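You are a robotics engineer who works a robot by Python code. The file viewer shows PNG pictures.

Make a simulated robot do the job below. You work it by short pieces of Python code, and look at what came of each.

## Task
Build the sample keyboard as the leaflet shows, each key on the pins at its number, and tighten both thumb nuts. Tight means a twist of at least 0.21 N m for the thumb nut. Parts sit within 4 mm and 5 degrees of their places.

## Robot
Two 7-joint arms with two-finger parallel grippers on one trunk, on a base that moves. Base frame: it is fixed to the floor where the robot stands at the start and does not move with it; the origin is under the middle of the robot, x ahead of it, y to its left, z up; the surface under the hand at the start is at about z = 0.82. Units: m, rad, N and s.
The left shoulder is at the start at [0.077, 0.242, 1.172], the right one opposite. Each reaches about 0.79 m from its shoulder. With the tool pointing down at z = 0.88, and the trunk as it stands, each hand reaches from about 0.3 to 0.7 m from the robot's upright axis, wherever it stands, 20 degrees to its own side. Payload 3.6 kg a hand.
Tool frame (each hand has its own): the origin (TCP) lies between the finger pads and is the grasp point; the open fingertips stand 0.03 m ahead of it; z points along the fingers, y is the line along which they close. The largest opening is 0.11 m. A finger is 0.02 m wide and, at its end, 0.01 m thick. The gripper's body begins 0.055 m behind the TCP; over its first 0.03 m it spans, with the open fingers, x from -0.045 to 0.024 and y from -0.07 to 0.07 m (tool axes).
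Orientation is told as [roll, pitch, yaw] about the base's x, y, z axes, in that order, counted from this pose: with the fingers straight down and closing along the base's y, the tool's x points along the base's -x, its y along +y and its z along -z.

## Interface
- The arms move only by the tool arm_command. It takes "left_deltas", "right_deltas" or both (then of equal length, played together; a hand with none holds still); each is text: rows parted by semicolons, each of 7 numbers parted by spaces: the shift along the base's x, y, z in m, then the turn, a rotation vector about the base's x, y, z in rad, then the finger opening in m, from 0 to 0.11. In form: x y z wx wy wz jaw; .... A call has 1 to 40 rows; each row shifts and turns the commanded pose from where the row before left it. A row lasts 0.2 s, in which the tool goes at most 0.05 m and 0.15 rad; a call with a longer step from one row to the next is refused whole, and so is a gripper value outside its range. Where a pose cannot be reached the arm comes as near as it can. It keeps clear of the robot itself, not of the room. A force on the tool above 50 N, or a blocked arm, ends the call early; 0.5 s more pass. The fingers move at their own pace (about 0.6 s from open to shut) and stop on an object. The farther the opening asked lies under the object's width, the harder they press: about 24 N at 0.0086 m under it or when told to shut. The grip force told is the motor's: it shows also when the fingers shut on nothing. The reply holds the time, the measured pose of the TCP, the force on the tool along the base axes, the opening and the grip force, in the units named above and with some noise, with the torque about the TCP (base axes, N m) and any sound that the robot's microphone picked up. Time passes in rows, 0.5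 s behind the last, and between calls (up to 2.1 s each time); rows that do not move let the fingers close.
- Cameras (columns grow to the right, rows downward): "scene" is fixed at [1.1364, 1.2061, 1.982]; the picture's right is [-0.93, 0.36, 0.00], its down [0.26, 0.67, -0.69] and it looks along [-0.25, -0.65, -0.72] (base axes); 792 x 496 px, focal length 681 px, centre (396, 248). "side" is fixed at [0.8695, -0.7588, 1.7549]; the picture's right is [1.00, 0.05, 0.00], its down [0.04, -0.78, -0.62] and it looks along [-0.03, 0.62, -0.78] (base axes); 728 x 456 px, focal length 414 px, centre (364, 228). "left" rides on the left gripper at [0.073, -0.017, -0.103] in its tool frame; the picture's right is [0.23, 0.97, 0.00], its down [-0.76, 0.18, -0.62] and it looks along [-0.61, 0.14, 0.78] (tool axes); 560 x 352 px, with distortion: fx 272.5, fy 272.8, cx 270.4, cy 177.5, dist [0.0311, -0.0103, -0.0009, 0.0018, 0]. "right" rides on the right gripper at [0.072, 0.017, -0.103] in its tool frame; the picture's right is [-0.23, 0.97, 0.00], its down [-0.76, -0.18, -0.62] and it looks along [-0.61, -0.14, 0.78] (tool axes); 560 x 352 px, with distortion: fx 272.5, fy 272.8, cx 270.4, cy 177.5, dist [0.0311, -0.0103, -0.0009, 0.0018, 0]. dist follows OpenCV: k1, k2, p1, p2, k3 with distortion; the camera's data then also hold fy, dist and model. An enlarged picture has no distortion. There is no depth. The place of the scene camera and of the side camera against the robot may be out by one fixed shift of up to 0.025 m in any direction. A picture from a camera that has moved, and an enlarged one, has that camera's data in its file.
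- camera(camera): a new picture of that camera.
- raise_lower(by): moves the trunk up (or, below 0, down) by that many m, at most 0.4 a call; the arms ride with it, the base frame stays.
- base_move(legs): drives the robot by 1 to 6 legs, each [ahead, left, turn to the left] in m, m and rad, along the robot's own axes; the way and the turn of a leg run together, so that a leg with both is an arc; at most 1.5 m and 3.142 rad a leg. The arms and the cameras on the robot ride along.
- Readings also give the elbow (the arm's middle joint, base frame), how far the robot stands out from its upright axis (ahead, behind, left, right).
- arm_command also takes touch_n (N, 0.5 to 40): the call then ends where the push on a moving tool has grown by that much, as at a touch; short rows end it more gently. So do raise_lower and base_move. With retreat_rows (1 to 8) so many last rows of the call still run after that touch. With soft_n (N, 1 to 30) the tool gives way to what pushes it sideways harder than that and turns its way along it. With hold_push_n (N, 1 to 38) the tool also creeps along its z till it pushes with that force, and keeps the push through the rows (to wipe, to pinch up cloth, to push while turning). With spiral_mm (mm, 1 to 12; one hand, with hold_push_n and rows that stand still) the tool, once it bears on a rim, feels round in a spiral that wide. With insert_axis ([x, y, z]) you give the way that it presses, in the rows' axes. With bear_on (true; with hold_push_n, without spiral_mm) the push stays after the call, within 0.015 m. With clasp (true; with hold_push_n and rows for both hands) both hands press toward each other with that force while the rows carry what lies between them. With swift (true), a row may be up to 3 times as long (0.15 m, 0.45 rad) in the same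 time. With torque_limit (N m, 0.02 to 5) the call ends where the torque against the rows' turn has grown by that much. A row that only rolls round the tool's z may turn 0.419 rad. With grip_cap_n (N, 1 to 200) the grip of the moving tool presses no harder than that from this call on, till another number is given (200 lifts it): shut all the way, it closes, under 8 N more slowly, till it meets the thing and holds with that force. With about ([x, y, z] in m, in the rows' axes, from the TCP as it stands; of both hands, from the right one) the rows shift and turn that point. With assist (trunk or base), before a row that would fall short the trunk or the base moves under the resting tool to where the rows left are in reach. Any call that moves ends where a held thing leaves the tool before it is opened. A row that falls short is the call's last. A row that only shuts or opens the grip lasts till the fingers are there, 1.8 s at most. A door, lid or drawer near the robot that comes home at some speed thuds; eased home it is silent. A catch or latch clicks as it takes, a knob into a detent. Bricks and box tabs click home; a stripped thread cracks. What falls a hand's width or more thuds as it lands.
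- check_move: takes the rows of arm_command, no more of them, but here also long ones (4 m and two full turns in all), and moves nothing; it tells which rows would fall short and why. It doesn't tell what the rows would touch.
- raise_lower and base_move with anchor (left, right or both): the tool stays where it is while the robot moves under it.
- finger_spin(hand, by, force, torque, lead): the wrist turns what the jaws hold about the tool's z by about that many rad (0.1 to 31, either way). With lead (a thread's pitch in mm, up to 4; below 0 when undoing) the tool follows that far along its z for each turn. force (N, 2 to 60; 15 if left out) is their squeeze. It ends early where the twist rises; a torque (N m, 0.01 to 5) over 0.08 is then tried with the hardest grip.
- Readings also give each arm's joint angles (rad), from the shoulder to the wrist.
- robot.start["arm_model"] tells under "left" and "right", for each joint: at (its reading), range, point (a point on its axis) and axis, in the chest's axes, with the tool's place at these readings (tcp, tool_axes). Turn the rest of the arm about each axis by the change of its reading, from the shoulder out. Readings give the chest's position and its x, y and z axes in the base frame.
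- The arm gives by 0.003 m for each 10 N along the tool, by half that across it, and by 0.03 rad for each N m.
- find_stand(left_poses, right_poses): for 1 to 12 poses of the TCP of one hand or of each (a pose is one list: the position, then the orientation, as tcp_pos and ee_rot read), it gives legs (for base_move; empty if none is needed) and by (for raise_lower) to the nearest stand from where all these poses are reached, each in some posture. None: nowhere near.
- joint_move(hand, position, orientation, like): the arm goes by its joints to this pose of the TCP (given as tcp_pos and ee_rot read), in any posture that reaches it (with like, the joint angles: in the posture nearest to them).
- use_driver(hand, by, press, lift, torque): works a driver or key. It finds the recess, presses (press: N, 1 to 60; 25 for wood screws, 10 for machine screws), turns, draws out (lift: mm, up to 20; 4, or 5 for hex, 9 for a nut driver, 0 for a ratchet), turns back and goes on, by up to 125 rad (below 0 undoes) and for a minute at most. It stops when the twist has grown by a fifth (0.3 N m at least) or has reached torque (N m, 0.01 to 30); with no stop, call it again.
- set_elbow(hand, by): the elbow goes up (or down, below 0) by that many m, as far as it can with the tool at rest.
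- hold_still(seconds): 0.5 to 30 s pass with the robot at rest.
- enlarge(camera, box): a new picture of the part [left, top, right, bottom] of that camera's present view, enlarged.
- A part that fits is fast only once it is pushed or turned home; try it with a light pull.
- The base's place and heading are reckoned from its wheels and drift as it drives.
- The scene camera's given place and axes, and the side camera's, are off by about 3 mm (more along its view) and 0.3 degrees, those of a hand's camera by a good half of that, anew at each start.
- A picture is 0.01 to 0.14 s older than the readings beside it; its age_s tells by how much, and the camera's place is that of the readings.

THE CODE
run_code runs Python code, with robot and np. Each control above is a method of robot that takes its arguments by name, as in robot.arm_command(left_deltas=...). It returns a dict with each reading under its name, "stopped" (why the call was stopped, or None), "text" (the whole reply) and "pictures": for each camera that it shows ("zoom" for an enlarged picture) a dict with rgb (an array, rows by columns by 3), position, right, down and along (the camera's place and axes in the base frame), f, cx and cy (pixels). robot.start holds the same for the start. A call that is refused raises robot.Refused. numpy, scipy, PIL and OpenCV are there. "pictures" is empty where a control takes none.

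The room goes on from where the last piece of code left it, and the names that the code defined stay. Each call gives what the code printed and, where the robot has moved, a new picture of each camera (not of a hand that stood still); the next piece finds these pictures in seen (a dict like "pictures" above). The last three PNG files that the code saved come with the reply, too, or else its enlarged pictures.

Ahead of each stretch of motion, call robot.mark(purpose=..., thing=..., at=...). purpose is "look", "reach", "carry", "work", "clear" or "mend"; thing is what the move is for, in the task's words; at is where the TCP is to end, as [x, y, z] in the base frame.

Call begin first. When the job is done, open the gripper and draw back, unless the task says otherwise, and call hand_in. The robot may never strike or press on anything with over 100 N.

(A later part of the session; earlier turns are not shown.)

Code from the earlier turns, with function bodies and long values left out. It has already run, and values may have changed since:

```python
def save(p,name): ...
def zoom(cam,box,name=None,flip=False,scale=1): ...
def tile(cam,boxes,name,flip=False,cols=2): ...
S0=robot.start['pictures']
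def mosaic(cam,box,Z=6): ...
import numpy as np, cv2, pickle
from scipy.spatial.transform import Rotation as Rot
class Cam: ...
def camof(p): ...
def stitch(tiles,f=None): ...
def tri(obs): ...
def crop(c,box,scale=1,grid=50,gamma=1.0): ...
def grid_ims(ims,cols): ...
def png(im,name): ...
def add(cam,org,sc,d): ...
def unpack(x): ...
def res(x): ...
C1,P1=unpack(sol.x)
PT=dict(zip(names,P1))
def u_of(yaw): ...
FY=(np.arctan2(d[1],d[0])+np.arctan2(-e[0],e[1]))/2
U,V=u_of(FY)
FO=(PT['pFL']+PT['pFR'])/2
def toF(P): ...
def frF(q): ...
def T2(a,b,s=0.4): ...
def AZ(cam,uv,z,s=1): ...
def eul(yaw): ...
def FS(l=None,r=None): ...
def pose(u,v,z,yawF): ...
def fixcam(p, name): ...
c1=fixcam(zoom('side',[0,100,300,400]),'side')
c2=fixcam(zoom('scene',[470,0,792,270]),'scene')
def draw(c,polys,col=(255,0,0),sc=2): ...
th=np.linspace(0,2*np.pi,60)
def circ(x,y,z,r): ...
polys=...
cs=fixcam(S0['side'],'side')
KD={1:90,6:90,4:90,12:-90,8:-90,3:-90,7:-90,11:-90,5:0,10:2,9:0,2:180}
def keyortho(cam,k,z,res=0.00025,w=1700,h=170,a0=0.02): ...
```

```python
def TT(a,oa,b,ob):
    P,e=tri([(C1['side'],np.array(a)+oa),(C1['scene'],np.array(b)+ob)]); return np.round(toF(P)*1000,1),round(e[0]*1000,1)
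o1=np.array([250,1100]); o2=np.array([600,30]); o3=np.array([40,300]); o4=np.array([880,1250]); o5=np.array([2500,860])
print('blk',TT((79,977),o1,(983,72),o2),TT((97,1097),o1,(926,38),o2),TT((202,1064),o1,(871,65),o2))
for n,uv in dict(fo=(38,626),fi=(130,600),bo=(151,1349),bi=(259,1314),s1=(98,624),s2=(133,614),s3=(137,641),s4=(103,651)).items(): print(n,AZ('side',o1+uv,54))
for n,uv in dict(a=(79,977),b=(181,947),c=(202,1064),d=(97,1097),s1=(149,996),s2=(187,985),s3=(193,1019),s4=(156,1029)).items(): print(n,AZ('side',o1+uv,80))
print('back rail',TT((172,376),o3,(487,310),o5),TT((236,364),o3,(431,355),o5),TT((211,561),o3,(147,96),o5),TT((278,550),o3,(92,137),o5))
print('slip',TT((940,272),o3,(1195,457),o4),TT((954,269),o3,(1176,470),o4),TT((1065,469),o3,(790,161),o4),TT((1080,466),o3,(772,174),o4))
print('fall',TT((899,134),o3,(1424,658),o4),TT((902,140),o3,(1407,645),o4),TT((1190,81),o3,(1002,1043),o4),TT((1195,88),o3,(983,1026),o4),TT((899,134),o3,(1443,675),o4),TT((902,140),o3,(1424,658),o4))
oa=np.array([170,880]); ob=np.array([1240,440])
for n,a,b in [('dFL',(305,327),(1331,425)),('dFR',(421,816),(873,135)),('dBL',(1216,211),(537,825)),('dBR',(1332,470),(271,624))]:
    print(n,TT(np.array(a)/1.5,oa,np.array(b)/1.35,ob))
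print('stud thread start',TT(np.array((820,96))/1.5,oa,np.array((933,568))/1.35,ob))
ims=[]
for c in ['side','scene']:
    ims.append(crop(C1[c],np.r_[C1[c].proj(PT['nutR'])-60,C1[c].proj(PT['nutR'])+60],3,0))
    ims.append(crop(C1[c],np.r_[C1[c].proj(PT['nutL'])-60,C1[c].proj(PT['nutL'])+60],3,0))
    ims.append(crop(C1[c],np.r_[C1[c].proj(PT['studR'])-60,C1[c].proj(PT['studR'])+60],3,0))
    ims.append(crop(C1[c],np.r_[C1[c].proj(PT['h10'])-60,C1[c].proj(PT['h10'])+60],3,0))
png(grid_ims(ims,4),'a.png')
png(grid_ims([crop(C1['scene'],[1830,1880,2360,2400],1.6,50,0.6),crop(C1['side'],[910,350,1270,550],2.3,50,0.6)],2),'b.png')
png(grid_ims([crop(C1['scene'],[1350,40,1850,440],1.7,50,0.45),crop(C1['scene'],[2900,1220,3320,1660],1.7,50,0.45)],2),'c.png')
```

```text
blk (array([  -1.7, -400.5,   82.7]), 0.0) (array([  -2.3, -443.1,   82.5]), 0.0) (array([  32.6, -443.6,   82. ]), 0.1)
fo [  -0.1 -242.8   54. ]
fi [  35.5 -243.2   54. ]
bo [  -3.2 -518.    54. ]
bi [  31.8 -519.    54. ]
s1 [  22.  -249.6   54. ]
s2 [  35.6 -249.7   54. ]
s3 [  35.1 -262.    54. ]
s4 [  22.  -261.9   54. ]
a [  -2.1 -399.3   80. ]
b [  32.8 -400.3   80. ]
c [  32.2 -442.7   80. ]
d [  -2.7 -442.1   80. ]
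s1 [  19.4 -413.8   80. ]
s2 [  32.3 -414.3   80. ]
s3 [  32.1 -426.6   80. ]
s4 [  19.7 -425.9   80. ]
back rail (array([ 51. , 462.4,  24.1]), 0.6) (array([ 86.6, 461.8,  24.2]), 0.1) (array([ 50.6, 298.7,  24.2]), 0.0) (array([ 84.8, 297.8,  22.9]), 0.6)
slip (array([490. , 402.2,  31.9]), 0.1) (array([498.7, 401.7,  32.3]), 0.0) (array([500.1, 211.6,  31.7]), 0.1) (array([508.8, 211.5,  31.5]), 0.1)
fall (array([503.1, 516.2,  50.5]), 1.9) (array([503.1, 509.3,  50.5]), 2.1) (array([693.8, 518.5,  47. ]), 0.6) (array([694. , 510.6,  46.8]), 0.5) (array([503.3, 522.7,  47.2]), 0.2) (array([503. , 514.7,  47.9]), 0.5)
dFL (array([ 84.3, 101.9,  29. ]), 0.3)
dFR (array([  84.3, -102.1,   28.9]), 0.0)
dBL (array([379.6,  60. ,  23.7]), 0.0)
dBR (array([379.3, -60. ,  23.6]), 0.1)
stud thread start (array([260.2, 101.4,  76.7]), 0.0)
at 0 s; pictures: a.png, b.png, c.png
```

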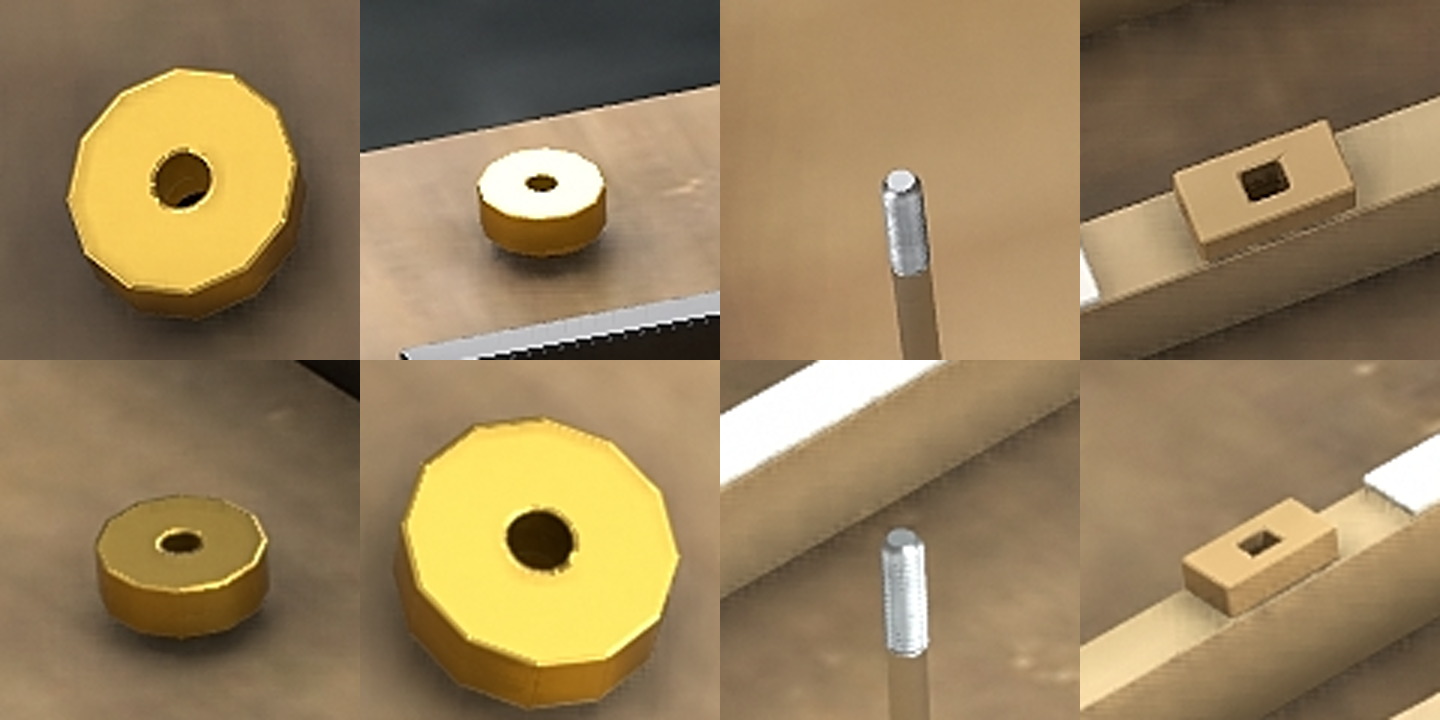

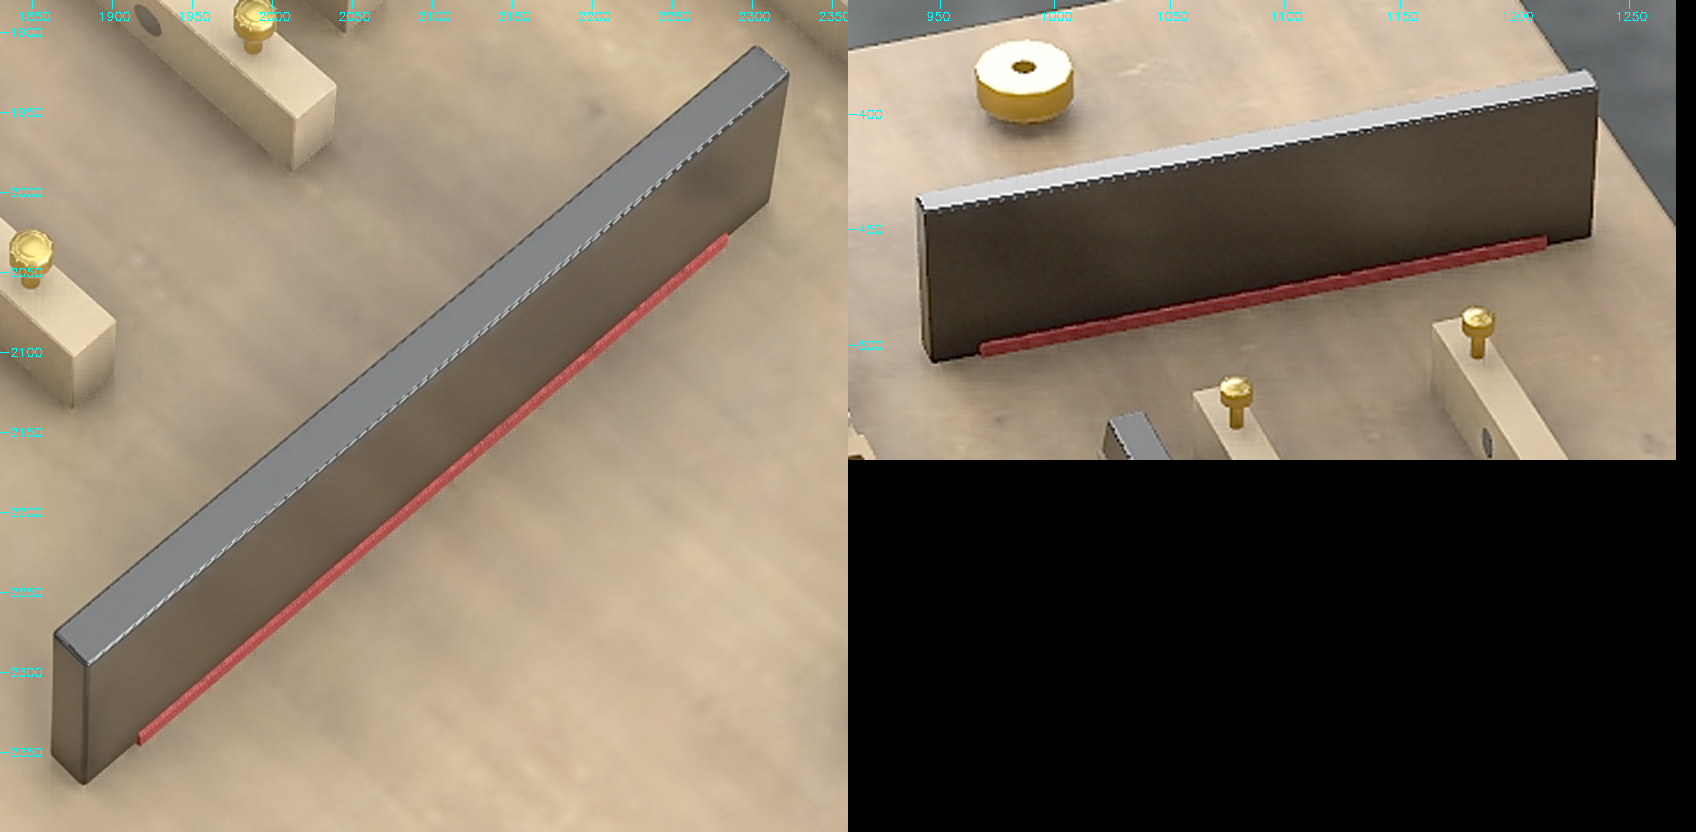

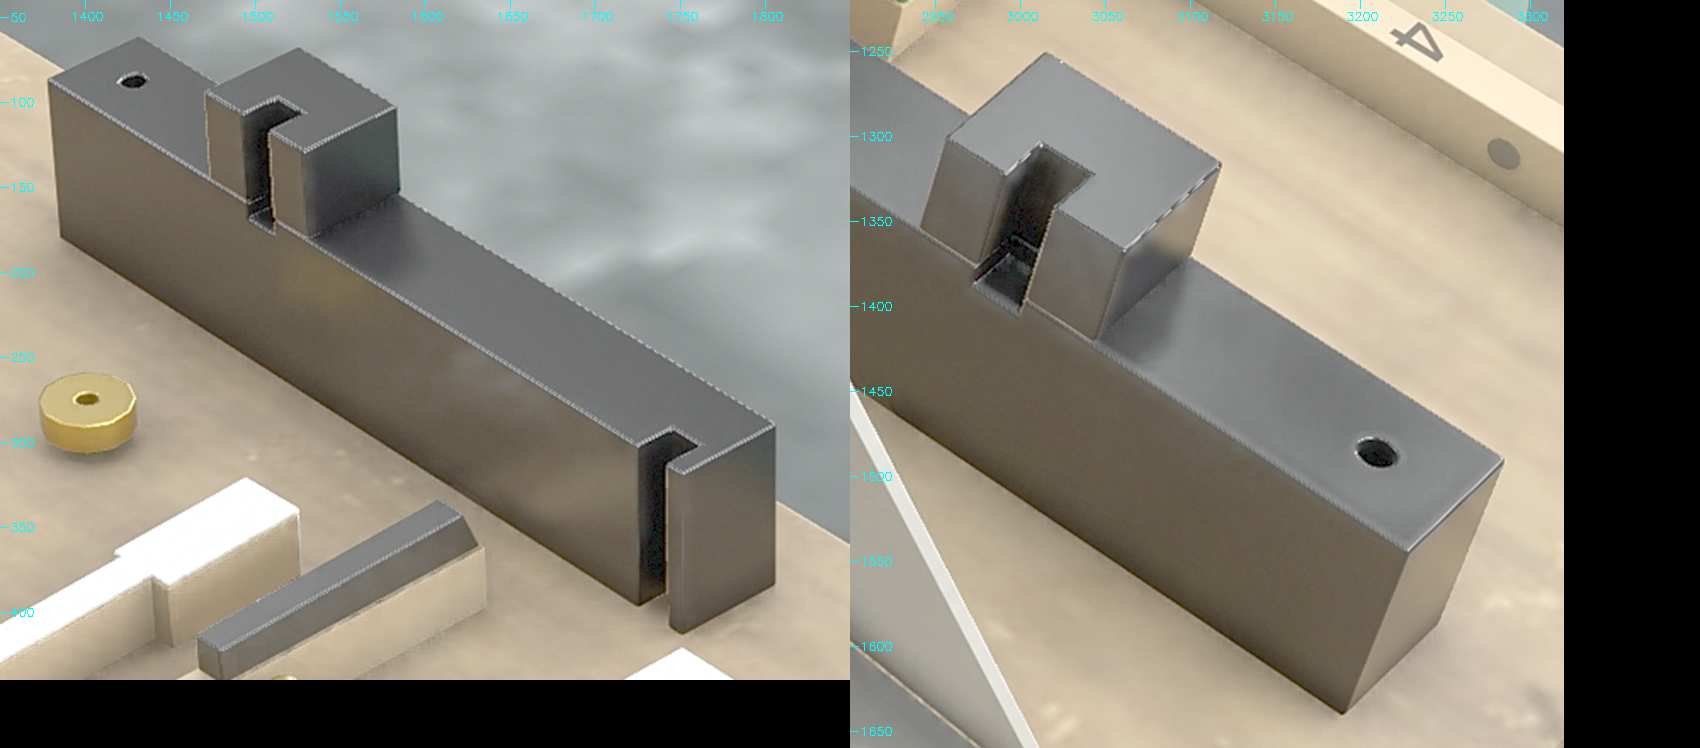

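```python
lib2 = r'''
from scipy.optimize import least_squares
from scipy.ndimage import map_coordinates
def Rz(a): c,s=np.cos(a),np.sin(a); return np.array([[c,-s,0],[s,c,0],[0,0,1.]])
def RV(v): return Rot.from_rotvec(v).as_matrix()
def rv(R): return Rot.from_matrix(R).as_rotvec()
def T_(R=None,t=(0,0,0)):
    T=np.eye(4); T[:3,:3]=np.eye(3) if R is None else R; T[:3,3]=t; return T
def ap(T,P): return np.asarray(P,float)@T[:3,:3].T+T[:3,3]
inv=np.linalg.inv
def rpy(T): return np.degrees(Rot.from_matrix(T[:3,:3]).as_euler('xyz'))
def show(T): return 'xyz %s rpy %s'%(np.round(T[:3,3],2),np.round(rpy(T),2))
class Obj:
    # mm. edges: (p0,p1,n1,n2,inward,pol,mode)
    def __init__(s,name): s.name=name; s.T=np.eye(4); s.boxes=[]; s.edges=[]; s.cyl=[]
    def edge(s,p0,p1,inw,pol=0,n1=(0,0,1),n2=None,mode='top',w=1): s.edges.append([np.array(p0,float),np.array(p1,float),np.array(n1,float),None if n2 is None else np.array(n2,float),np.array(inw,float),pol,mode,w])
    def poly(s,pts,z,pol,skip=(),mode='top',w=1):
        pts=np.array(pts,float); A=np.sum(pts[:,0]*np.roll(pts[:,1],-1)-pts[:,1]*np.roll(pts[:,0],-1))
        for i in range(len(pts)):
            if i in skip: continue
            a,b=pts[i],pts[(i+1)%len(pts)]; d=(b-a)/np.linalg.norm(b-a); n=np.array([-d[1],d[0],0])*np.sign(A)
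            s.edge([*a,z],[*b,z],n,pol,n2=-n,mode=mode,w=w)
    def rect(s,x0,x1,y0,y1,z,pol,skip=(),mode='top',w=1): s.poly([(x0,y0),(x1,y0),(x1,y1),(x0,y1)],z,pol,skip,mode,w)
    def circle(s,x,y,z,r,pol,n=16,mode='top',w=1):
        t=np.arange(n)*2*np.pi/n; r=r/np.cos(np.pi/n); s.poly(np.stack([x+r*np.cos(t),y+r*np.sin(t)],1),z,pol,mode=mode,w=w)
    def box(s,x0,x1,y0,y1,z0,z1): s.boxes.append((np.array([x0,y0,z0],float),np.array([x1,y1,z1],float)))
    def silbox(s,x0,x1,y0,y1,z0,z1,pol,bottom=True):
        s.box(x0,x1,y0,y1,z0,z1); lo=[x0,y0,z0]; hi=[x1,y1,z1]; E=np.eye(3)
        for a in range(3):
            b,c=(a+1)%3,(a+2)%3
            for sb in (0,1):
                for sc in (0,1):
                    p=np.zeros(3); p[b]=(lo,hi)[sb][b]; p[c]=(lo,hi)[sc][c]; q=p.copy(); p[a]=lo[a]; q[a]=hi[a]
                    if not bottom and a!=2 and p[2]==z0: continue
                    n1=E[b]*(2*sb-1); n2=E[c]*(2*sc-1)
                    s.edge(p,q,-(n1+n2),pol,n1,n2,'sil')
    def samples(s,cpos,step):
        c=ap(inv(s.T),cpos); P=[];D=[];I=[];L=[];Wt=[]
        E=list(s.edges)
        for (x,y,z0,z1,r,pol) in s.cyl:
            d=np.array([c[0]-x,c[1]-y,0]); n=np.linalg.norm(d)
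            if n<0.25*abs(c[2]-z1): continue
            d/=n; e=np.array([-d[1],d[0],0])
            for sg in (1,-1): E.append([np.array([x,y,z0])+sg*r*e,np.array([x,y,z1])+sg*r*e,d,None,-sg*e,pol,'any',1])
        for p0,p1,n1,n2,inw,pol,mode,w in E:
            v=c-(p0+p1)/2; v=v/np.linalg.norm(v); f1=n1@v
            if mode=='top' and f1<0.05: continue
            if mode=='sil' and not (f1*(n2@v)<0): continue
            l=np.linalg.norm(p1-p0); m=min(1.2,l*0.5); n=max(1,int((l-2*m)/step)+1)
            t=np.linspace(m,l-m,n)/l if n>1 else np.array([0.5])
            P.append(p0+t[:,None]*(p1-p0)); D.append(np.tile((p1-p0)/l,(n,1))); I.append(np.tile(inw,(n,1))); L+=[pol]*n; Wt+=[w]*n
        if not P: return [np.zeros((0,3))]*3+[np.zeros(0)]*2
        return np.vstack(P),np.vstack(D),np.vstack(I),np.array(L),np.array(Wt,float)
def occluded(Pw,cpos,objs,own=None):
    occ=np.zeros(len(Pw),bool)
    for o in objs:
        if not o.boxes: continue
        Ti=inv(o.T); P=ap(Ti,Pw); d=ap(Ti,cpos)-P; d=np.where(abs(d)<1e-9,1e-9,d)
        g=-0.25 if o is own else 0.5
        for lo,hi in o.boxes:
            t0=(lo-g-P)/d; t1=(hi+g-P)/d
            tn=np.minimum(t0,t1).max(1); tf=np.maximum(t0,t1).min(1)
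            occ|=(tn<tf)&(tf>0)&(tn<1)
    return occ
def prep(c):
    if not hasattr(c,'fl'):
        c.fl=cv2.GaussianBlur(c.img.astype(np.float32),(0,0),0.7)
        f=c.fl; m=((f[...,1]>f[...,0]*1.12+3)&(f[...,2]>f[...,0]*1.0)&(f[...,1]<f[...,0]*2.15))|(c.img.sum(2)==0)
        m=cv2.morphologyEx(m.astype(np.uint8),cv2.MORPH_OPEN,np.ones((9,9),np.uint8))
        c.mask=cv2.dilate(m,np.ones((9,9),np.uint8))>0
def match(c,o,occ,rad,step=2.0,thr=3.0):
    # rad in mm at the object
    prep(c); P,D,I,L,Wt=o.samples(c.pos,step)
    if len(P)==0: return None
    Pw=ap(o.T,P); dep=(Pw-c.pos)@c.R[2]; uv=c.proj(Pw); H,W=c.img.shape[:2]
    ok=(dep>20)&(uv[:,0]>6)&(uv[:,0]<W-6)&(uv[:,1]>6)&(uv[:,1]<H-6)
    ok[ok]&=~occluded(Pw[ok],c.pos,occ,o)
    ok[ok]&=~c.mask[uv[ok,1].astype(int),uv[ok,0].astype(int)]
    if ok.sum()==0: return None
    P,D,I,L,Wt,Pw,uv,dep=[a[ok] for a in (P,D,I,L,Wt,Pw,uv,dep)]
    t=c.proj(ap(o.T,P+0.1*D))-uv; t/=np.linalg.norm(t,axis=1,keepdims=True)+1e-12; n=np.stack([-t[:,1],t[:,0]],1)
    sg=np.sign(np.sum(n*(c.proj(ap(o.T,P+0.1*I))-uv),1)); sg[sg==0]=1; n*=sg[:,None]
    rp=np.maximum(rad*c.f/dep,1.6); R=min(rp.max(),80)+1; s=np.arange(-np.ceil(R),np.ceil(R)+0.1,0.5)
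    prof=0
    for k in (-1.5,0,1.5):
        q=(uv[:,None]+s[None,:,None]*n[:,None]+k*t[:,None]-0.5).astype(np.float32)
        prof=prof+cv2.remap(c.fl,q[...,0],q[...,1],cv2.INTER_LINEAR,borderMode=cv2.BORDER_REPLICATE)/3
    g=np.zeros_like(prof); g[:,1:-1]=prof[:,2:]-prof[:,:-2]
    mag=np.linalg.norm(g,axis=2)/1.732; lum=g.mean(2)
    sc=np.where(L[:,None]==0,mag,np.where(abs(L[:,None])==1,lum*L[:,None],0))
    sc=np.where(L[:,None]==2,g[...,1]-g[...,0],sc); sc=np.where(L[:,None]==3,g[...,0]-g[...,1],sc)
    pk=np.zeros_like(sc,bool); pk[:,1:-1]=(sc[:,1:-1]>=sc[:,2:])&(sc[:,1:-1]>sc[:,:-2])
    val=np.where(pk&(abs(s)[None]<=rp[:,None])&(sc>thr),np.sqrt(np.maximum(sc,0))*np.exp(-0.5*(s[None]/rp[:,None]/0.8)**2),0)
    j=val.argmax(1); i=np.arange(len(j)); good=val[i,j]>0; j=np.clip(j,1,len(s)-2)
    a,b,cc=sc[i,j-1],sc[i,j],sc[i,j+1]; off=s[j]+0.5*np.clip(0.5*(a-cc)/np.minimum(a-2*b+cc,-1e-6),-1,1)
    w=Wt*np.sqrt(np.clip(b/15,0.05,1))
    return dict(P=P[good],q=(uv+off[:,None]*n)[good],n=n[good],w=w[good],dep=dep[good],tot=len(P))
def dT(x,c=(0,0,0)):
    R=RV(np.asarray(x[3:6])/100.); c=np.asarray(c,float); return T_(R,c-R@c+x[:3])
def camT(c): return T_(c.R.T,c.pos)
def setcam(c,T): c.pos=T[:3,3].copy(); c.R=T[:3,:3].T.copy()
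def gfit(pairs,occ,setter,x0,sig,rads=(3,1.5,0.8,0.5),step=2.0,verbose=True,extra=None,px=0.5):
    # setter(x) puts cameras and objects in place; prior x ~ N(0,sig)
    x=np.array(x0,float); sig=np.asarray(sig,float)
    for rad in rads:
        setter(x); M=[(c,o,match(c,o,occ,rad,step)) for c,o in pairs]; M=[m for m in M if m[2] is not None and len(m[2]['P'])]
        def rr(x):
            setter(x); return [np.sum((c.proj(ap(o.T,m['P']))-m['q'])*m['n'],1) for c,o,m in M]
        for it in range(6):
            r=rr(x); k=[np.maximum(rad*c.f/m['dep']*(0.6 if it<3 else 0.4),0.6) for c,o,m in M]
            w=np.concatenate([m['w']/np.sqrt(1+(ri/ki)**2)/np.maximum(px,0.15*c.f/m['dep'])/4 for ri,ki,(c,o,m) in zip(r,k,M)])
            f=lambda x: np.r_[np.concatenate(rr(x))*w,x/sig,extra(x) if extra else []]
            r0=f(x); J=np.stack([(f(x+1e-3*e)-r0)/1e-3 for e in np.eye(len(x))],1)
            x=x-np.linalg.lstsq(J,r0,rcond=None)[0]
    r=rr(x); sd=np.sqrt(np.diag(np.linalg.inv(J.T@J)))
    info=[(getattr(c,'name',''),o.name,'%d/%d'%(len(ri),m['tot']),round(float(np.median(abs(ri*m['dep']/c.f))),2)) for ri,(c,o,m) in zip(r,M)]
    if verbose: print(info,'sd',np.round(sd,2))
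    return x,sd,info
def fitobj(o,cs,occ,sig=(3,3,3,3,3,3),**kw):
    T0=o.T.copy()
    def st(x): o.T=T0@dT(x)
    return gfit([(c,o) for c in cs],occ,st,np.zeros(6),sig,**kw)
def overlay(c,objs,occ,box=None,sc=1,gamma=1):
    H,W=c.img.shape[:2]; box=box if box is not None else [0,0,W,H]; im=crop(c,box,sc,0,gamma).copy()
    for k,o in enumerate(objs):
        P=o.samples(c.pos,2.0)[0]
        if not len(P): continue
        Pw=ap(o.T,P); Pw=Pw[~occluded(Pw,c.pos,occ,o)&((Pw-c.pos)@c.R[2]>10)]
        for u in (c.proj(Pw)-np.array([int(box[0]),int(box[1])]))*sc-0.5:
            if abs(u).max()<1e4: cv2.circle(im,(int(round(u[0]*16)),int(round(u[1]*16))),13,[(255,0,255),(0,80,255),(255,0,0)][k%3],-1,cv2.LINE_AA,4)
    return im
def boxof(c,P,m=30):
    uv=c.proj(np.array(P,float)); return np.r_[uv.min(0)-m,uv.max(0)+m]
KV={i+1:82.25-14.1*(i+0.5) for i in range(5)}; KV.update({i+6:11.75-94/7*(i+0.5) for i in range(7)})
NAT=[1,3,5,6,8,10,12]; SHP=[2,4,7,9,11]; HV={k:70.5-23.5*j for j,k in enumerate(NAT)}
KU={k:(199.4 if k in NAT else 216.4) for k in KV}
def mkkey(k):
    o=Obj('k%d'%k); w=5.95
    o.rect(-11,11,-5.45,5.45,25.9,0); o.box(-11,11,-5.45,5.45,20,25.9); o.rect(-2.85,2.85,-2.35,2.35,25.9,-1,w=2)
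    back=205 if k in NAT else 188
    o.box(back-23,back-13,-4.5,4.5,20,35)
    for sg in (1,-1): o.edge((14,sg*w,20),(back,sg*w,20),(0,-sg,0),1)
    o.edge((back,-w,20),(back,w,20),(-1,0,0),1,w=2)
    if k in NAT:
        h=HV[k]-KV[k]; t=(14.1 if k<6 else 94/7)/2-0.5; y0,y1=h-11.25,h+11.25
        o.box(-125,back,-w,w,0,20); o.box(-125,-25,-t,t,20,21.9); o.box(-175,-125,y0,y1,0,21.9)
        pts=[(-175,y0),(-125,y0),(-125,-t),(-25,-t),(-25,t),(-125,t),(-125,y1),(-175,y1)]
        pts=[p for i,p in enumerate(pts) if np.linalg.norm(np.subtract(p,pts[i-1]))>0.3]
        o.poly(pts,21.9,1); o.fp=np.array([48.5-199.4,h,0])
    else:
        o.box(-139,back,-w,w,0,20); o.box(-136,-45,-5,5,20,33)
        for sg in (1,-1):
            o.edge((-44,sg*w,20),(-14,sg*w,20),(0,-sg,0),1)
            o.edge((-131,sg*5,33),(-45,sg*5,33),(0,-sg,-1),-1,(0,0,1),(0,sg,0),'sil')
            o.edge((-138,sg*5,20),(-45,sg*5,20),(0,-sg,1),-1,(0,sg,0),None,'top')
        o.edge((-45,-5,20),(-45,5,20),(-1,0,1),-1,(1,0,0),None,'top',w=2); o.edge((-138,-5,20),(-138,5,20),(1,0,1),-1,(-1,0,0),None,'top',w=2)
        o.fp=np.array([94.4-216.4,0,0])
    return o
def mkframe():
    o=Obj('frame'); o.box(0,419.4,-124.8,124.8,0,12); o.rect(-0.1,419.5,-124.8,124.8,12,1)
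    o.box(32.8,108.2,-81.9,81.9,12,21.7); o.box(186.9,229,-81.9,81.9,12,34.8)
    o.rect(32.8,108.2,-81.9,81.9,21.7,1,w=0.7); o.rect(186.9,229,-81.9,81.9,34.8,1,w=0.7)
    for k in KV:
        p=(14.1 if k<6 else 94/7)/2
        if k in SHP: o.rect(135.5,157.5,KV[k]-p,KV[k]+p,12.2,-1,w=1.5)
        else: o.rect(135.5,157.5,KV[k]-p,KV[k]+p,12.2,1,skip=[i for i,c in ((0,k!=12),(2,k!=1)) if c],w=1.5)
        u,v=(48.5,HV[k]) if k in NAT else (94.4,KV[k])
        o.box(KU[k]-1.7,KU[k]+1.7,KV[k]-1.7,KV[k]+1.7,37,67); o.box(u-1.7,u+1.7,v-1.7,v+1.7,27,43)
        for (x,y,z0,z1,r,pol) in ((KU[k],KV[k],34.8,36.8,5.5,3),(u,v,21.7,26.7,10,2)):
            t=np.arange(20)*np.pi/10
            for a in t:
                n=np.array([np.cos(a),np.sin(a),0]); e=np.array([-n[1],n[0],0])*0.5; c=np.array([x,y,0])+r*n
                o.edge(c-e+[0,0,z1],c+e+[0,0,z1],-n-[0,0,1],pol,(0,0,1),n,'sil'); o.edge(c-e+[0,0,z0],c+e+[0,0,z0],-n+[0,0,1],pol,n,(0,0,-1),'sil')
    for sg in (1,-1):
        o.box(257.5,263.5,sg*102-3,sg*102+3,12,95); o.cyl.append((260.5,sg*102,14,92,2.95,0))
        for u in (44.3,374.3): o.rect(u-12,u+12,min(sg*125,sg*149),max(sg*125,sg*149),2.5,0,skip=[0 if sg>0 else 2],w=0.5)
    return o
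'''
open('lib2.py','w').write(lib2); exec(lib2)
# cameras in frame coordinates, mm
T_WF=T_(Rz(FY),(FO-0.0002*V)*1000)
def inF(c,name,TWF=None):
    Ti=inv(T_WF if TWF is None else TWF); d=Cam(c.img,ap(Ti,c.pos*1000),c.R@Ti[:3,:3].T,c.f,c.cx,c.cy); d.name=name; return d
CF={k:inF(c,k) for k,c in C1.items()}
frame=mkframe(); K={k:mkkey(k) for k in KV}
for k in K:
    p=ap(inv(T_WF),PT['h%d'%k]*1000); K[k].T=T_(Rz(np.radians(KD[k])),[p[0],p[1],0])
leaf=Obj('leaf'); 
ALL=[frame]+list(K.values())
for k in K:
    fitobj(K[k],[CF['side'],CF['scene']],ALL,sig=(2,2,1,.01,.5,2),rads=(2,1,0.6)); print(k,show(K[k].T))
for c in CF:
    T0=frame.T.copy(); fitobj(frame,[CF[c]],ALL,sig=(2,2,.01,.01,.01,1),rads=(1.2,0.8,0.5)); print(c,show(frame.T)); frame.T=T0
png(overlay(CF['right'],[frame,K[5],K[2]],ALL,[900,0,2350,1350]),'a.png')
png(overlay(CF['side'],[frame,K[5],K[2],K[9],K[10]],ALL,[170,880,1520,2000],1.2),'b.png')
```

```text
[('side', 'k1', '385/387', 0.08), ('scene', 'k1', '392/392', 0.08)] sd [0.11 0.04 0.08 0.01 0.07 0.04]
1 xyz [634.85 255.02   0.06] rpy [-0.   -0.04 90.4 ]
[('side', 'k2', '328/330', 0.04), ('scene', 'k2', '308/323', 0.12)] sd [0.1  0.05 0.07 0.01 0.07 0.06]
2 xyz [ 328.61 -268.16   -0.04] rpy [ -0.     0.11 179.93]
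[('side', 'k3', '389/389', 0.06), ('scene', 'k3', '391/392', 0.08)] sd [0.1  0.05 0.08 0.01 0.07 0.04]
3 xyz [461.3  443.41  -0.02] rpy [  0.    -0.01 -89.97]
[('side', 'k4', '318/320', 0.09), ('scene', 'k4', '318/329', 0.06)] sd [0.11 0.08 0.1  0.01 0.1  0.08]
4 xyz [ 13.07 449.64  -0.25] rpy [-0.    0.02 90.11]
[('side', 'k5', '393/393', 0.06), ('scene', 'k5', '393/393', 0.12)] sd [0.09 0.05 0.06 0.01 0.05 0.04]
5 xyz [ 234.49 -210.84   -0.35] rpy [-0.   -0.06 -0.25]
[('side', 'k6', '385/387', 0.09), ('scene', 'k6', '392/392', 0.08)] sd [0.11 0.04 0.07 0.01 0.06 0.04]
6 xyz [562.36 246.68   0.01] rpy [ 0.   -0.04 89.93]
[('side', 'k7', '288/322', 0.03), ('scene', 'k7', '298/323', 0.04)] sd [0.11 0.05 0.09 0.01 0.09 0.05]
7 xyz [531.5  296.36   0.21] rpy [  0.     0.08 -89.6 ]
[('side', 'k8', '392/392', 0.04), ('scene', 'k8', '388/388', 0.05)] sd [0.11 0.04 0.07 0.01 0.06 0.03]
8 xyz [ 557.12 -145.13   -0.14] rpy [  0.    -0.02 -90.04]
[('side', 'k9', '309/324', 0.05), ('scene', 'k9', '309/327', 0.08)] sd [0.1  0.05 0.07 0.01 0.07 0.05]
9 xyz [ 204.82 -296.77   -0.07] rpy [-0.    0.06 -0.03]
[('side', 'k10', '393/393', 0.07), ('scene', 'k10', '393/393', 0.09)] sd [0.09 0.04 0.06 0.01 0.05 0.04]
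10 xyz [ 267.37 -344.34   -0.27] rpy [-0.   -0.04  2.21]
[('side', 'k11', '321/324', 0.06), ('scene', 'k11', '323/323', 0.04)] sd [0.11 0.04 0.08 0.01 0.08 0.04]
11 xyz [688.35 207.3    0.19] rpy [ -0.     0.05 -89.97]
[('side', 'k12', '391/393', 0.03), ('scene', 'k12', '387/387', 0.04)] sd [0.11 0.04 0.07 0.01 0.06 0.03]
12 xyz [ 502.77 -109.9    -0.15] rpy [  0.    -0.01 -89.96]
[('side', 'frame', '1745/1959', 0.15)] sd [0.04 0.09 0.01 0.01 0.01 0.04]
side xyz [-0.21 -0.2   0.  ] rpy [0. 0. 0.]
[('scene', 'frame', '1444/1806', 0.14)] sd [0.05 0.09 0.01 0.01 0.01 0.04]
scene xyz [-0.08  0.48  0.  ] rpy [-0.   -0.   -0.03]
[('right', 'frame', '1298/1731', 0.15)] sd [0.04 0.06 0.01 0.01 0.01 0.03]
right xyz [0.19 0.15 0.  ] rpy [-0.   -0.   -0.06]
[('left', 'frame', '804/1087', 0.11)] sd [0.03 0.09 0.01 0.01 0.01 0.05]
left xyz [ 0.1  -0.05  0.  ] rpy [-0.   -0.    0.02]
at 0 s; pictures: a.png, b.png
```

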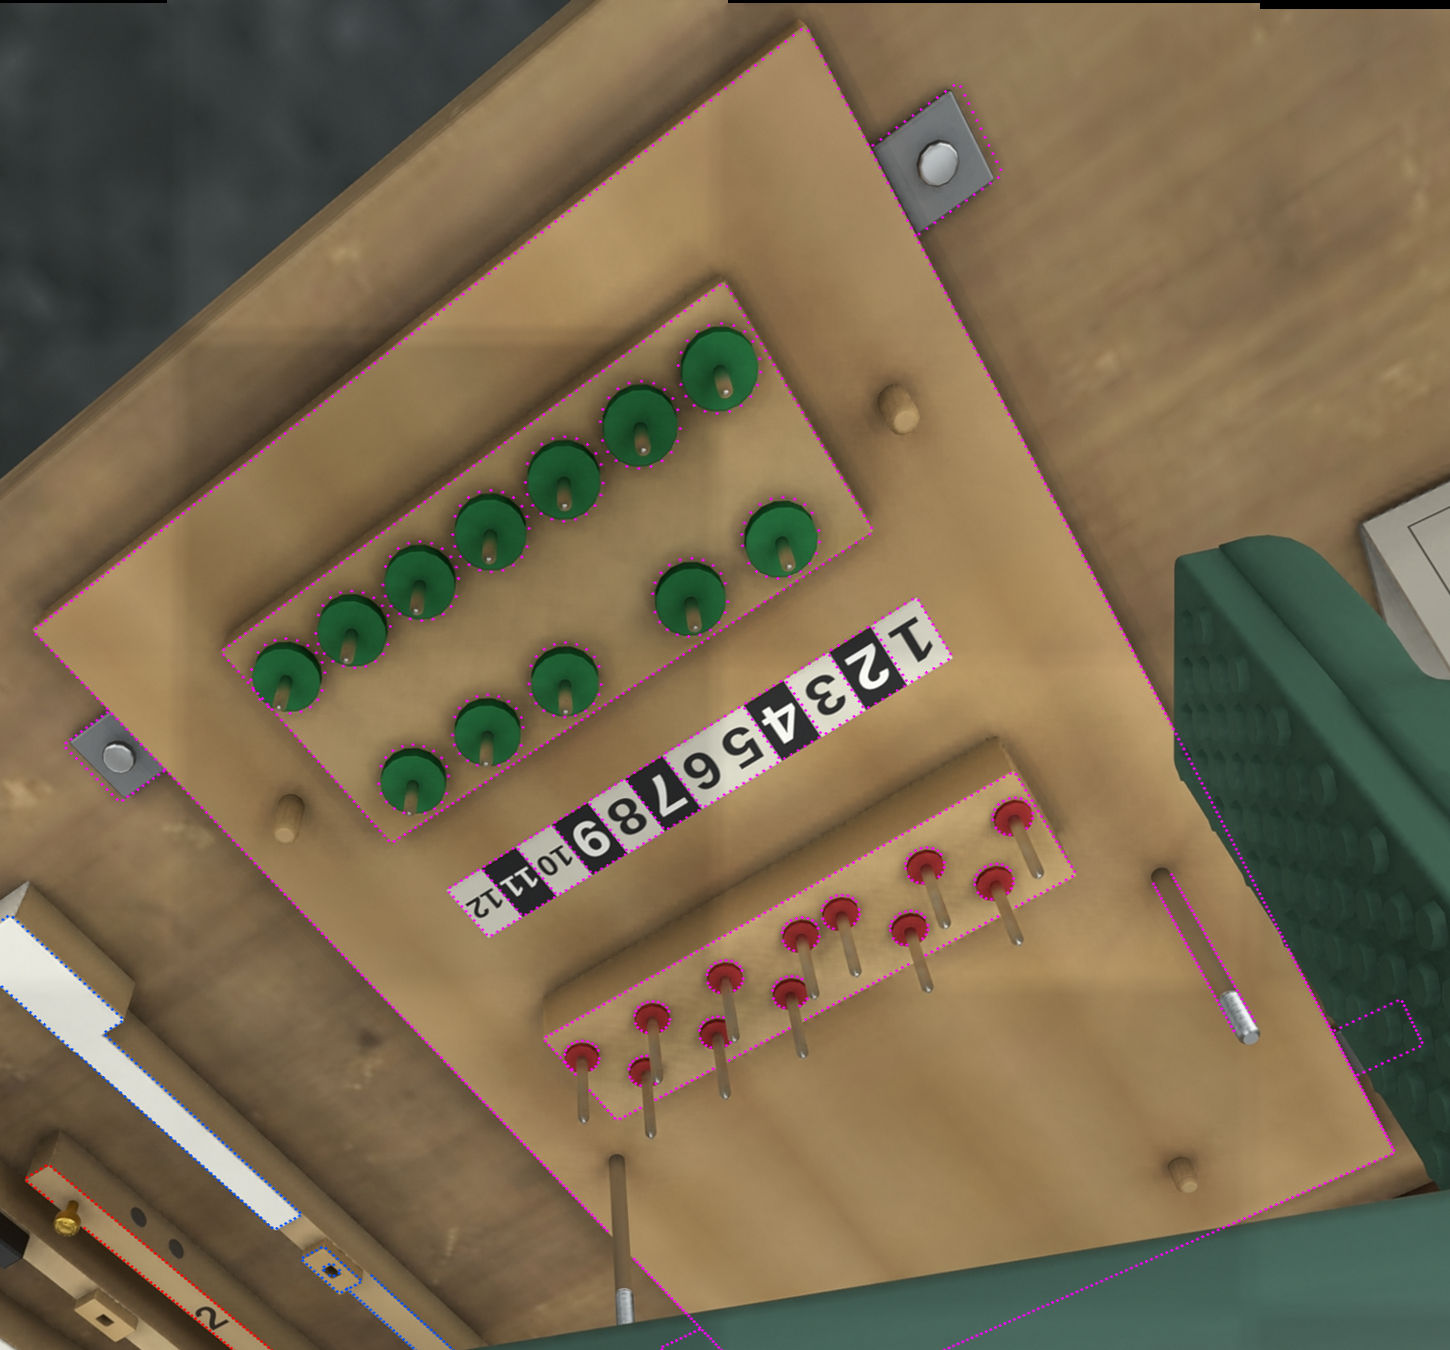

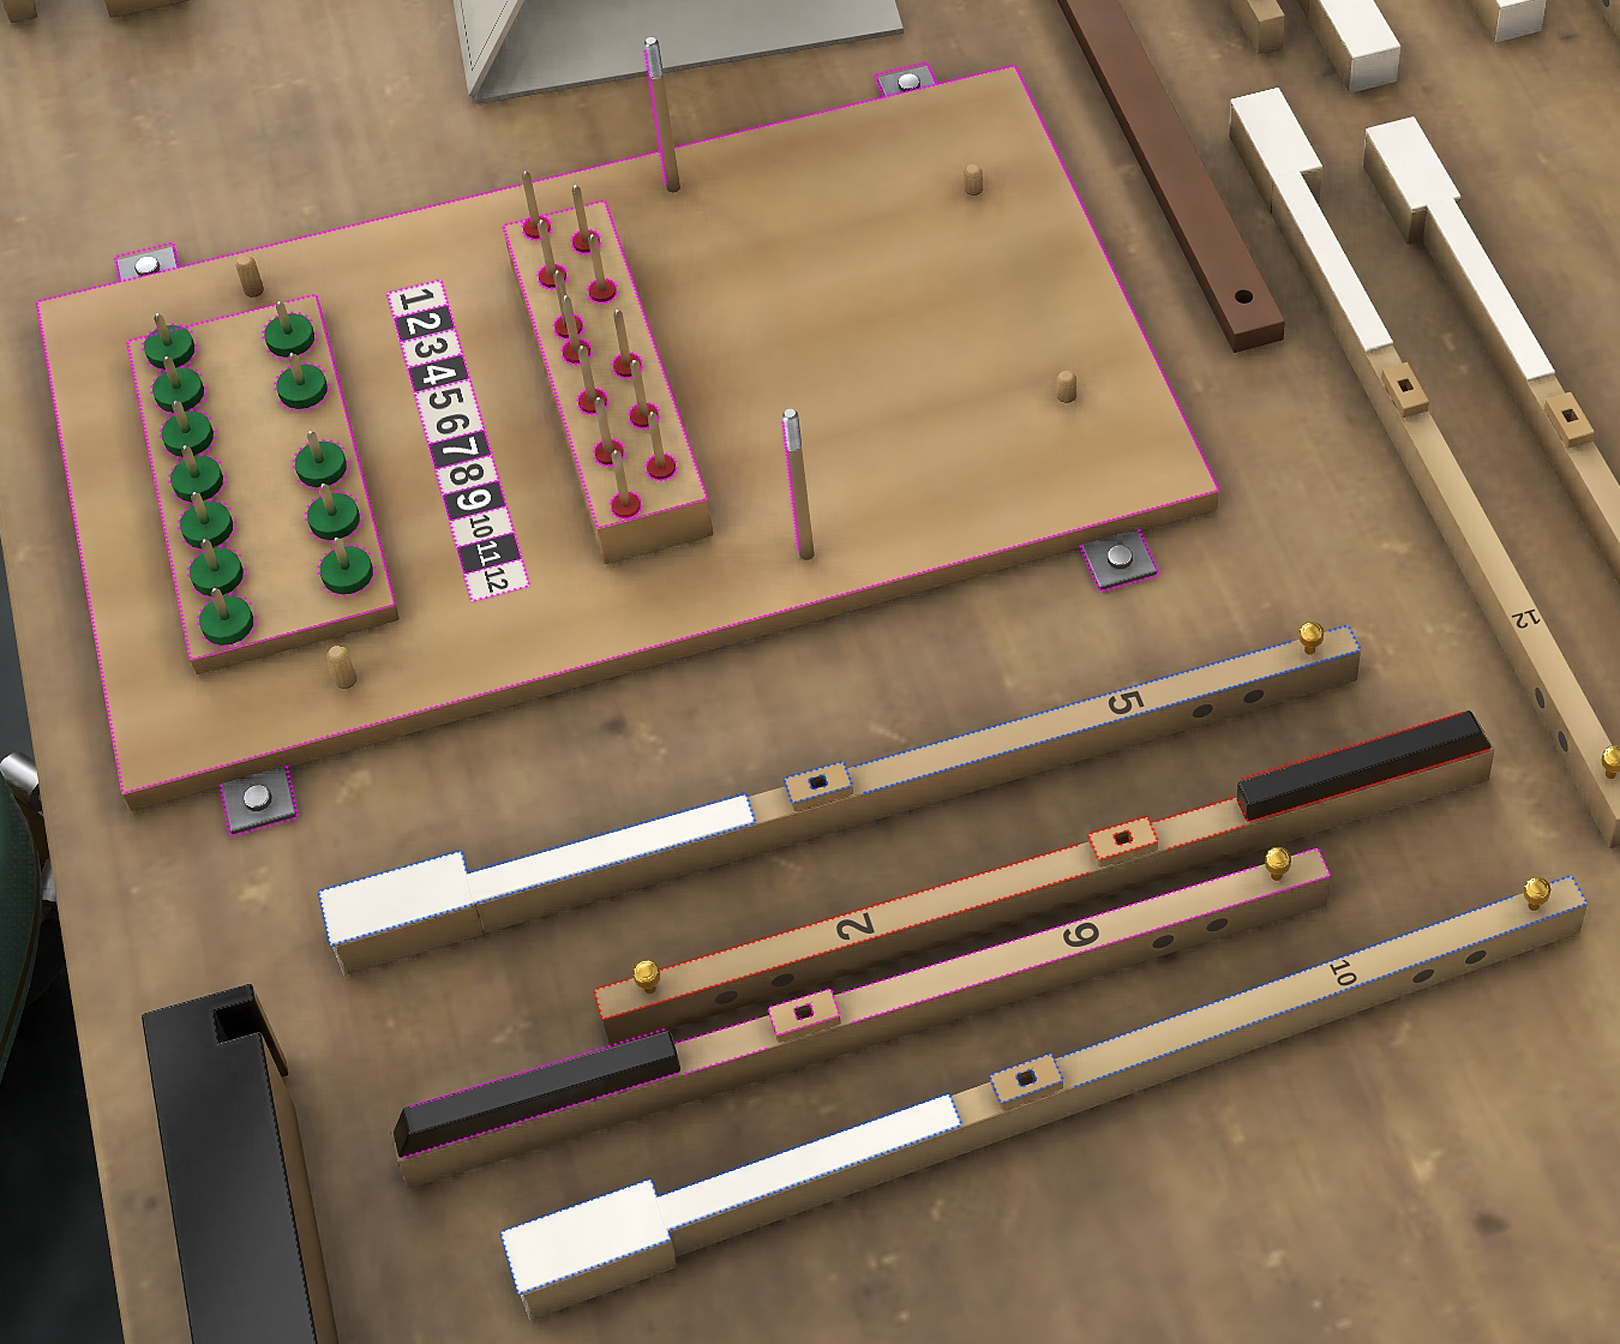

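```python
lib2=lib2.replace('36.8,5.5,3)','36.8,5.4,3)').replace('21.7,26.7,10,2)','21.7,26.7,9.5,2)').replace('o.rect(u-12,u+12,min(sg*125,sg*149),max(sg*125,sg*149),2.5,0,skip=[0 if sg>0 else 2],w=0.5)','o.rect(u-12,u+12,min(sg*125,sg*148),max(sg*125,sg*148),2.5,0,skip=[0 if sg>0 else 2],w=0.3)')
lib2+=r'''
def mkcheek(sg):
    # origin under the stud hole, x to the back; sg=+1 left cheek (slots face -y)
    o=Obj('ckL' if sg>0 else 'ckR')
    o.silbox(-257.5,18.5,-18,18,0,54,-1); o.silbox(-100.5,-57.5,-18,18,54,82.4,-1,bottom=False)
    o.circle(0,0,54,3.8,-1,n=10,w=2)
    for x0,x1,z in ((-251,-238.5,54),(-85.3,-72.8,82.4)):
        o.rect(x0,x1,min(-sg*18,-sg*4.8),max(-sg*18,-sg*4.8),z,-1,skip=[0 if sg>0 else 2],w=0.5)
    return o
def mkback():
    o=Obj('back'); o.box(-18,18,-82,82,0,24.2)
    for p0,p1,n in (((-18,-82),(-18,82),(-1,0,0)),((18,-82),(18,82),(1,0,0)),((-18,-82),(18,-82),(0,-1,0)),((-18,82),(18,82),(0,1,0))):
        n=np.array(n,float); o.edge((*p0,24),(*p1,24),-n-[0,0,1],2,(0,0,1),n,'sil'); o.edge((*p0,20),(*p1,20),-n+[0,0,1],2,n,(0,0,-1),'sil')
    return o
def mkboard(name,t,l,h):
    o=Obj(name); o.silbox(-t/2,t/2,-l/2,l/2,0,h,-1); return o
def mkrail():
    o=Obj('rail'); o.silbox(-12,12,-120,120,0,12,0)
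    for sg in (1,-1): o.circle(0,sg*102,12,3.9,-1,n=10,w=3)
    return o
def mknut(name):
    o=Obj(name); o.box(-12,12,-12,12,0,14); t=np.arange(12)*np.pi/6; o.poly(np.stack([14*np.cos(t),14*np.sin(t)],1),14,0); o.circle(0,0,14,3.2,-1,n=8); return o
'''
open('lib2.py','w').write(lib2); 
KT={k:K[k].T.copy() for k in K}; exec(lib2); frame=mkframe(); K={k:mkkey(k) for k in KV}
def flat(T): return T_(Rz(np.radians(rpy(T)[2])),[T[0,3],T[1,3],0])
def PL(x,y,deg,z=0): return T_(Rz(np.radians(deg)),[x,y,z])
for k in K: K[k].T=flat(KT[k])
ckL=mkcheek(1); ckL.T=PL(151.7,617,90); ckR=mkcheek(-1); ckR.T=PL(14.4,-500,-90.7)
back=mkback(); back.T=PL(68.5,380.5,0)
slip=mkboard('slip',9.5,191.5,32); slip.T=PL(499.4,307,3)
fall=mkboard('fall',9.5,191.5,47.5); fall.T=PL(598.5,516.8,-91.2)
rail=mkrail(); rail.T=PL(465,68,0)
nutL=mknut('nutL'); nutL.T=PL(565,622.4,0); nutR=mknut('nutR'); nutR.T=PL(93,-430.7,0)
leaf=Obj('leaf'); leaf.T=T_(Rz(np.radians(-5.3))@RV([0,np.arctan2(149,265),0]),[212,402,0]); leaf.box(-3,3,-209,209,0,305)
ALL=[frame]+list(K.values())+[ckL,ckR,back,slip,fall,rail,nutL,nutR,leaf]
ks=list(K); cn=['side','scene','right','left']
T0={k:K[k].T.copy() for k in K}; TC={c:camT(CF[c]) for c in cn}
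def st(x):
    for i,c in enumerate(cn): setcam(CF[c],dT(x[6*i:6*i+6],(300,0,0))@TC[c])
    for i,k in enumerate(ks): y=x[24+3*i:27+3*i]; K[k].T=T0[k]@dT([y[0],y[1],0,0,0,y[2]])
pairs=[(CF[c],o) for c in cn[:2] for o in [frame]+list(K.values())]+[(CF['right'],frame),(CF['left'],frame),(CF['right'],K[5])]
x,sd,info=gfit(pairs,ALL,st,np.zeros(60),[3,3,3,.5,.5,.5]*4+[2]*36,rads=(1,0.6),verbose=False,step=3)
print(x[:24].reshape(4,6)); print(info)
for k in K: print(k,show(K[k].T))
for o in [ckL,ckR,back,slip,fall,rail]:
    fitobj(o,[CF['side'],CF['scene']],ALL,sig=(2,2,1,.01,.01,2),rads=(2.5,1.5,1)); print(o.name,show(o.T))
for o in [nutL,nutR]:
    best=None; T0=o.T.copy()
    for a in (0,10,20):
        o.T=T0@PL(0,0,a); x,sd,info=fitobj(o,[CF['side'],CF['scene']],ALL,sig=(2,2,.1,.01,.01,20),rads=(1.5,1,.7),verbose=False); print(o.name,show(o.T),info)
png(overlay(CF['scene'],[ckL,back,K[4]],ALL,[2500,860,3620,1700],1.3,0.7),'a.png')
png(overlay(CF['scene'],[slip,fall,rail,nutL,K[7]],ALL,[1250,1000,2700,2420],1,0.7),'b.png')
png(overlay(CF['side'],[ckR,nutR],ALL,[250,1650,750,2520],1.5,0.7),'c.png')
```

```text
[[ 0.2176  0.2786 -0.178  -0.0672  0.0354  0.0446]
 [-0.2567 -0.6482 -0.471   0.0341  0.0569  0.0067]
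 [ 0.2784 -0.1731 -1.4688 -0.3826  0.3018 -0.0209]
 [ 0.0261 -0.4646 -0.4655 -0.0164 -0.1047 -0.0261]]
[('side', 'frame', '1381/1454', 0.16), ('side', 'k1', '258/259', 0.07), ('side', 'k2', '224/225', 0.03), ('side', 'k3', '260/260', 0.12), ('side', 'k4', '215/217', 0.09), ('side', 'k5', '264/264', 0.08), ('side', 'k6', '258/259', 0.07), ('side', 'k7', '197/220', 0.05), ('side', 'k8', '263/263', 0.05), ('side', 'k9', '212/221', 0.05), ('side', 'k10', '264/264', 0.07), ('side', 'k11', '218/220', 0.07), ('side', 'k12', '262/263', 0.04), ('scene', 'frame', '1169/1273', 0.14), ('scene', 'k1', '263/263', 0.06), ('scene', 'k2', '216/221', 0.1), ('scene', 'k3', '261/261', 0.08), ('scene', 'k4', '215/224', 0.07), ('scene', 'k5', '262/263', 0.11), ('scene', 'k6', '263/263', 0.06), ('scene', 'k7', '203/220', 0.03), ('scene', 'k8', '260/260', 0.05), ('scene', 'k9', '212/222', 0.08), ('scene', 'k10', '263/263', 0.07), ('scene', 'k11', '220/220', 0.04), ('scene', 'k12', '260/260', 0.04), ('right', 'frame', '1210/1300', 0.12), ('left', 'frame', '753/785', 0.14), ('right', 'k5', '163/163', 0.14)]
1 xyz [634.79 254.69   0.  ] rpy [ 0.    0.   90.43]
2 xyz [ 328.9  -267.91    0.  ] rpy [  0.     0.   179.99]
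3 xyz [461.24 442.98   0.  ] rpy [  0.     0.   -89.96]
4 xyz [ 13.2 449.1   0. ] rpy [ 0.    0.   90.13]
5 xyz [ 234.85 -210.73    0.  ] rpy [ 0.    0.   -0.24]
6 xyz [562.33 246.38   0.  ] rpy [ 0.    0.   89.97]
7 xyz [531.42 296.     0.  ] rpy [  0.     0.   -89.56]
8 xyz [ 557.28 -144.92    0.  ] rpy [  0.     0.   -90.01]
9 xyz [ 205.15 -296.54    0.  ] rpy [ 0.    0.   -0.05]
10 xyz [ 267.71 -344.13    0.  ] rpy [0.   0.   2.23]
11 xyz [688.27 207.1    0.  ] rpy [  0.     0.   -89.94]
12 xyz [ 502.94 -109.76    0.  ] rpy [  0.     0.   -89.94]
[('side', 'ckL', '341/454', 0.22), ('scene', 'ckL', '335/344', 0.38)] sd [0.08 0.13 0.12 0.01 0.01 0.08]
ckL xyz [151.24 616.56  -0.4 ] rpy [ 0.   -0.   89.97]
[('side', 'ckR', '428/445', 0.18), ('scene', 'ckR', '410/432', 0.41)] sd [0.09 0.06 0.12 0.01 0.01 0.04]
ckR xyz [  14.95 -499.92    0.28] rpy [ -0.     0.   -90.67]
[('side', 'back', '196/196', 0.24), ('scene', 'back', '196/196', 0.05)] sd [0.09 0.15 0.12 0.01 0.01 0.13]
back xyz [ 68.05 380.19   0.12] rpy [ 0.   -0.    0.02]
[('side', 'slip', '156/228', 0.09), ('scene', 'slip', '225/228', 0.26)] sd [0.08 0.18 0.14 0.01 0.01 0.11]
slip xyz [499.34 306.82   0.72] rpy [0.   0.   3.05]
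[('side', 'fall', '147/244', 0.07), ('scene', 'fall', '244/244', 0.24)] sd [0.07 0.13 0.13 0.01 0.01 0.09]
fall xyz [598.74 516.46  -0.7 ] rpy [  0.    0.  -90.9]
[('side', 'rail', '182/290', 0.3), ('scene', 'rail', '178/290', 0.32)] sd [0.07 0.09 0.1  0.01 0.01 0.08]
rail xyz [464.32  67.92   0.25] rpy [ 0.    0.   -0.09]
nutL xyz [564.83 621.93  -0.02] rpy [ 0.   -0.    5.91] [('side', 'nutL', '44/44', 0.14), ('scene', 'nutL', '44/44', 0.14)]
nutL xyz [564.82 621.93  -0.02] rpy [ 0.   -0.    6.92] [('side', 'nutL', '44/44', 0.15), ('scene', 'nutL', '44/44', 0.15)]
nutL xyz [564.82 621.91  -0.02] rpy [-0.   -0.   12.13] [('side', 'nutL', '44/44', 0.17), ('scene', 'nutL', '44/44', 0.17)]
nutR xyz [  93.42 -430.54   -0.02] rpy [-0.    0.   -8.93] [('side', 'nutR', '44/44', 0.18), ('scene', 'nutR', '44/44', 0.25)]
nutR xyz [  93.44 -430.56   -0.01] rpy [-0.    0.   18.59] [('side', 'nutR', '44/44', 0.17), ('scene', 'nutR', '44/44', 0.24)]
nutR xyz [  93.46 -430.55   -0.01] rpy [-0.    0.   20.06] [('side', 'nutR', '44/44', 0.16), ('scene', 'nutR', '44/44', 0.23)]
at 0 s; pictures: a.png, b.png, c.png
```

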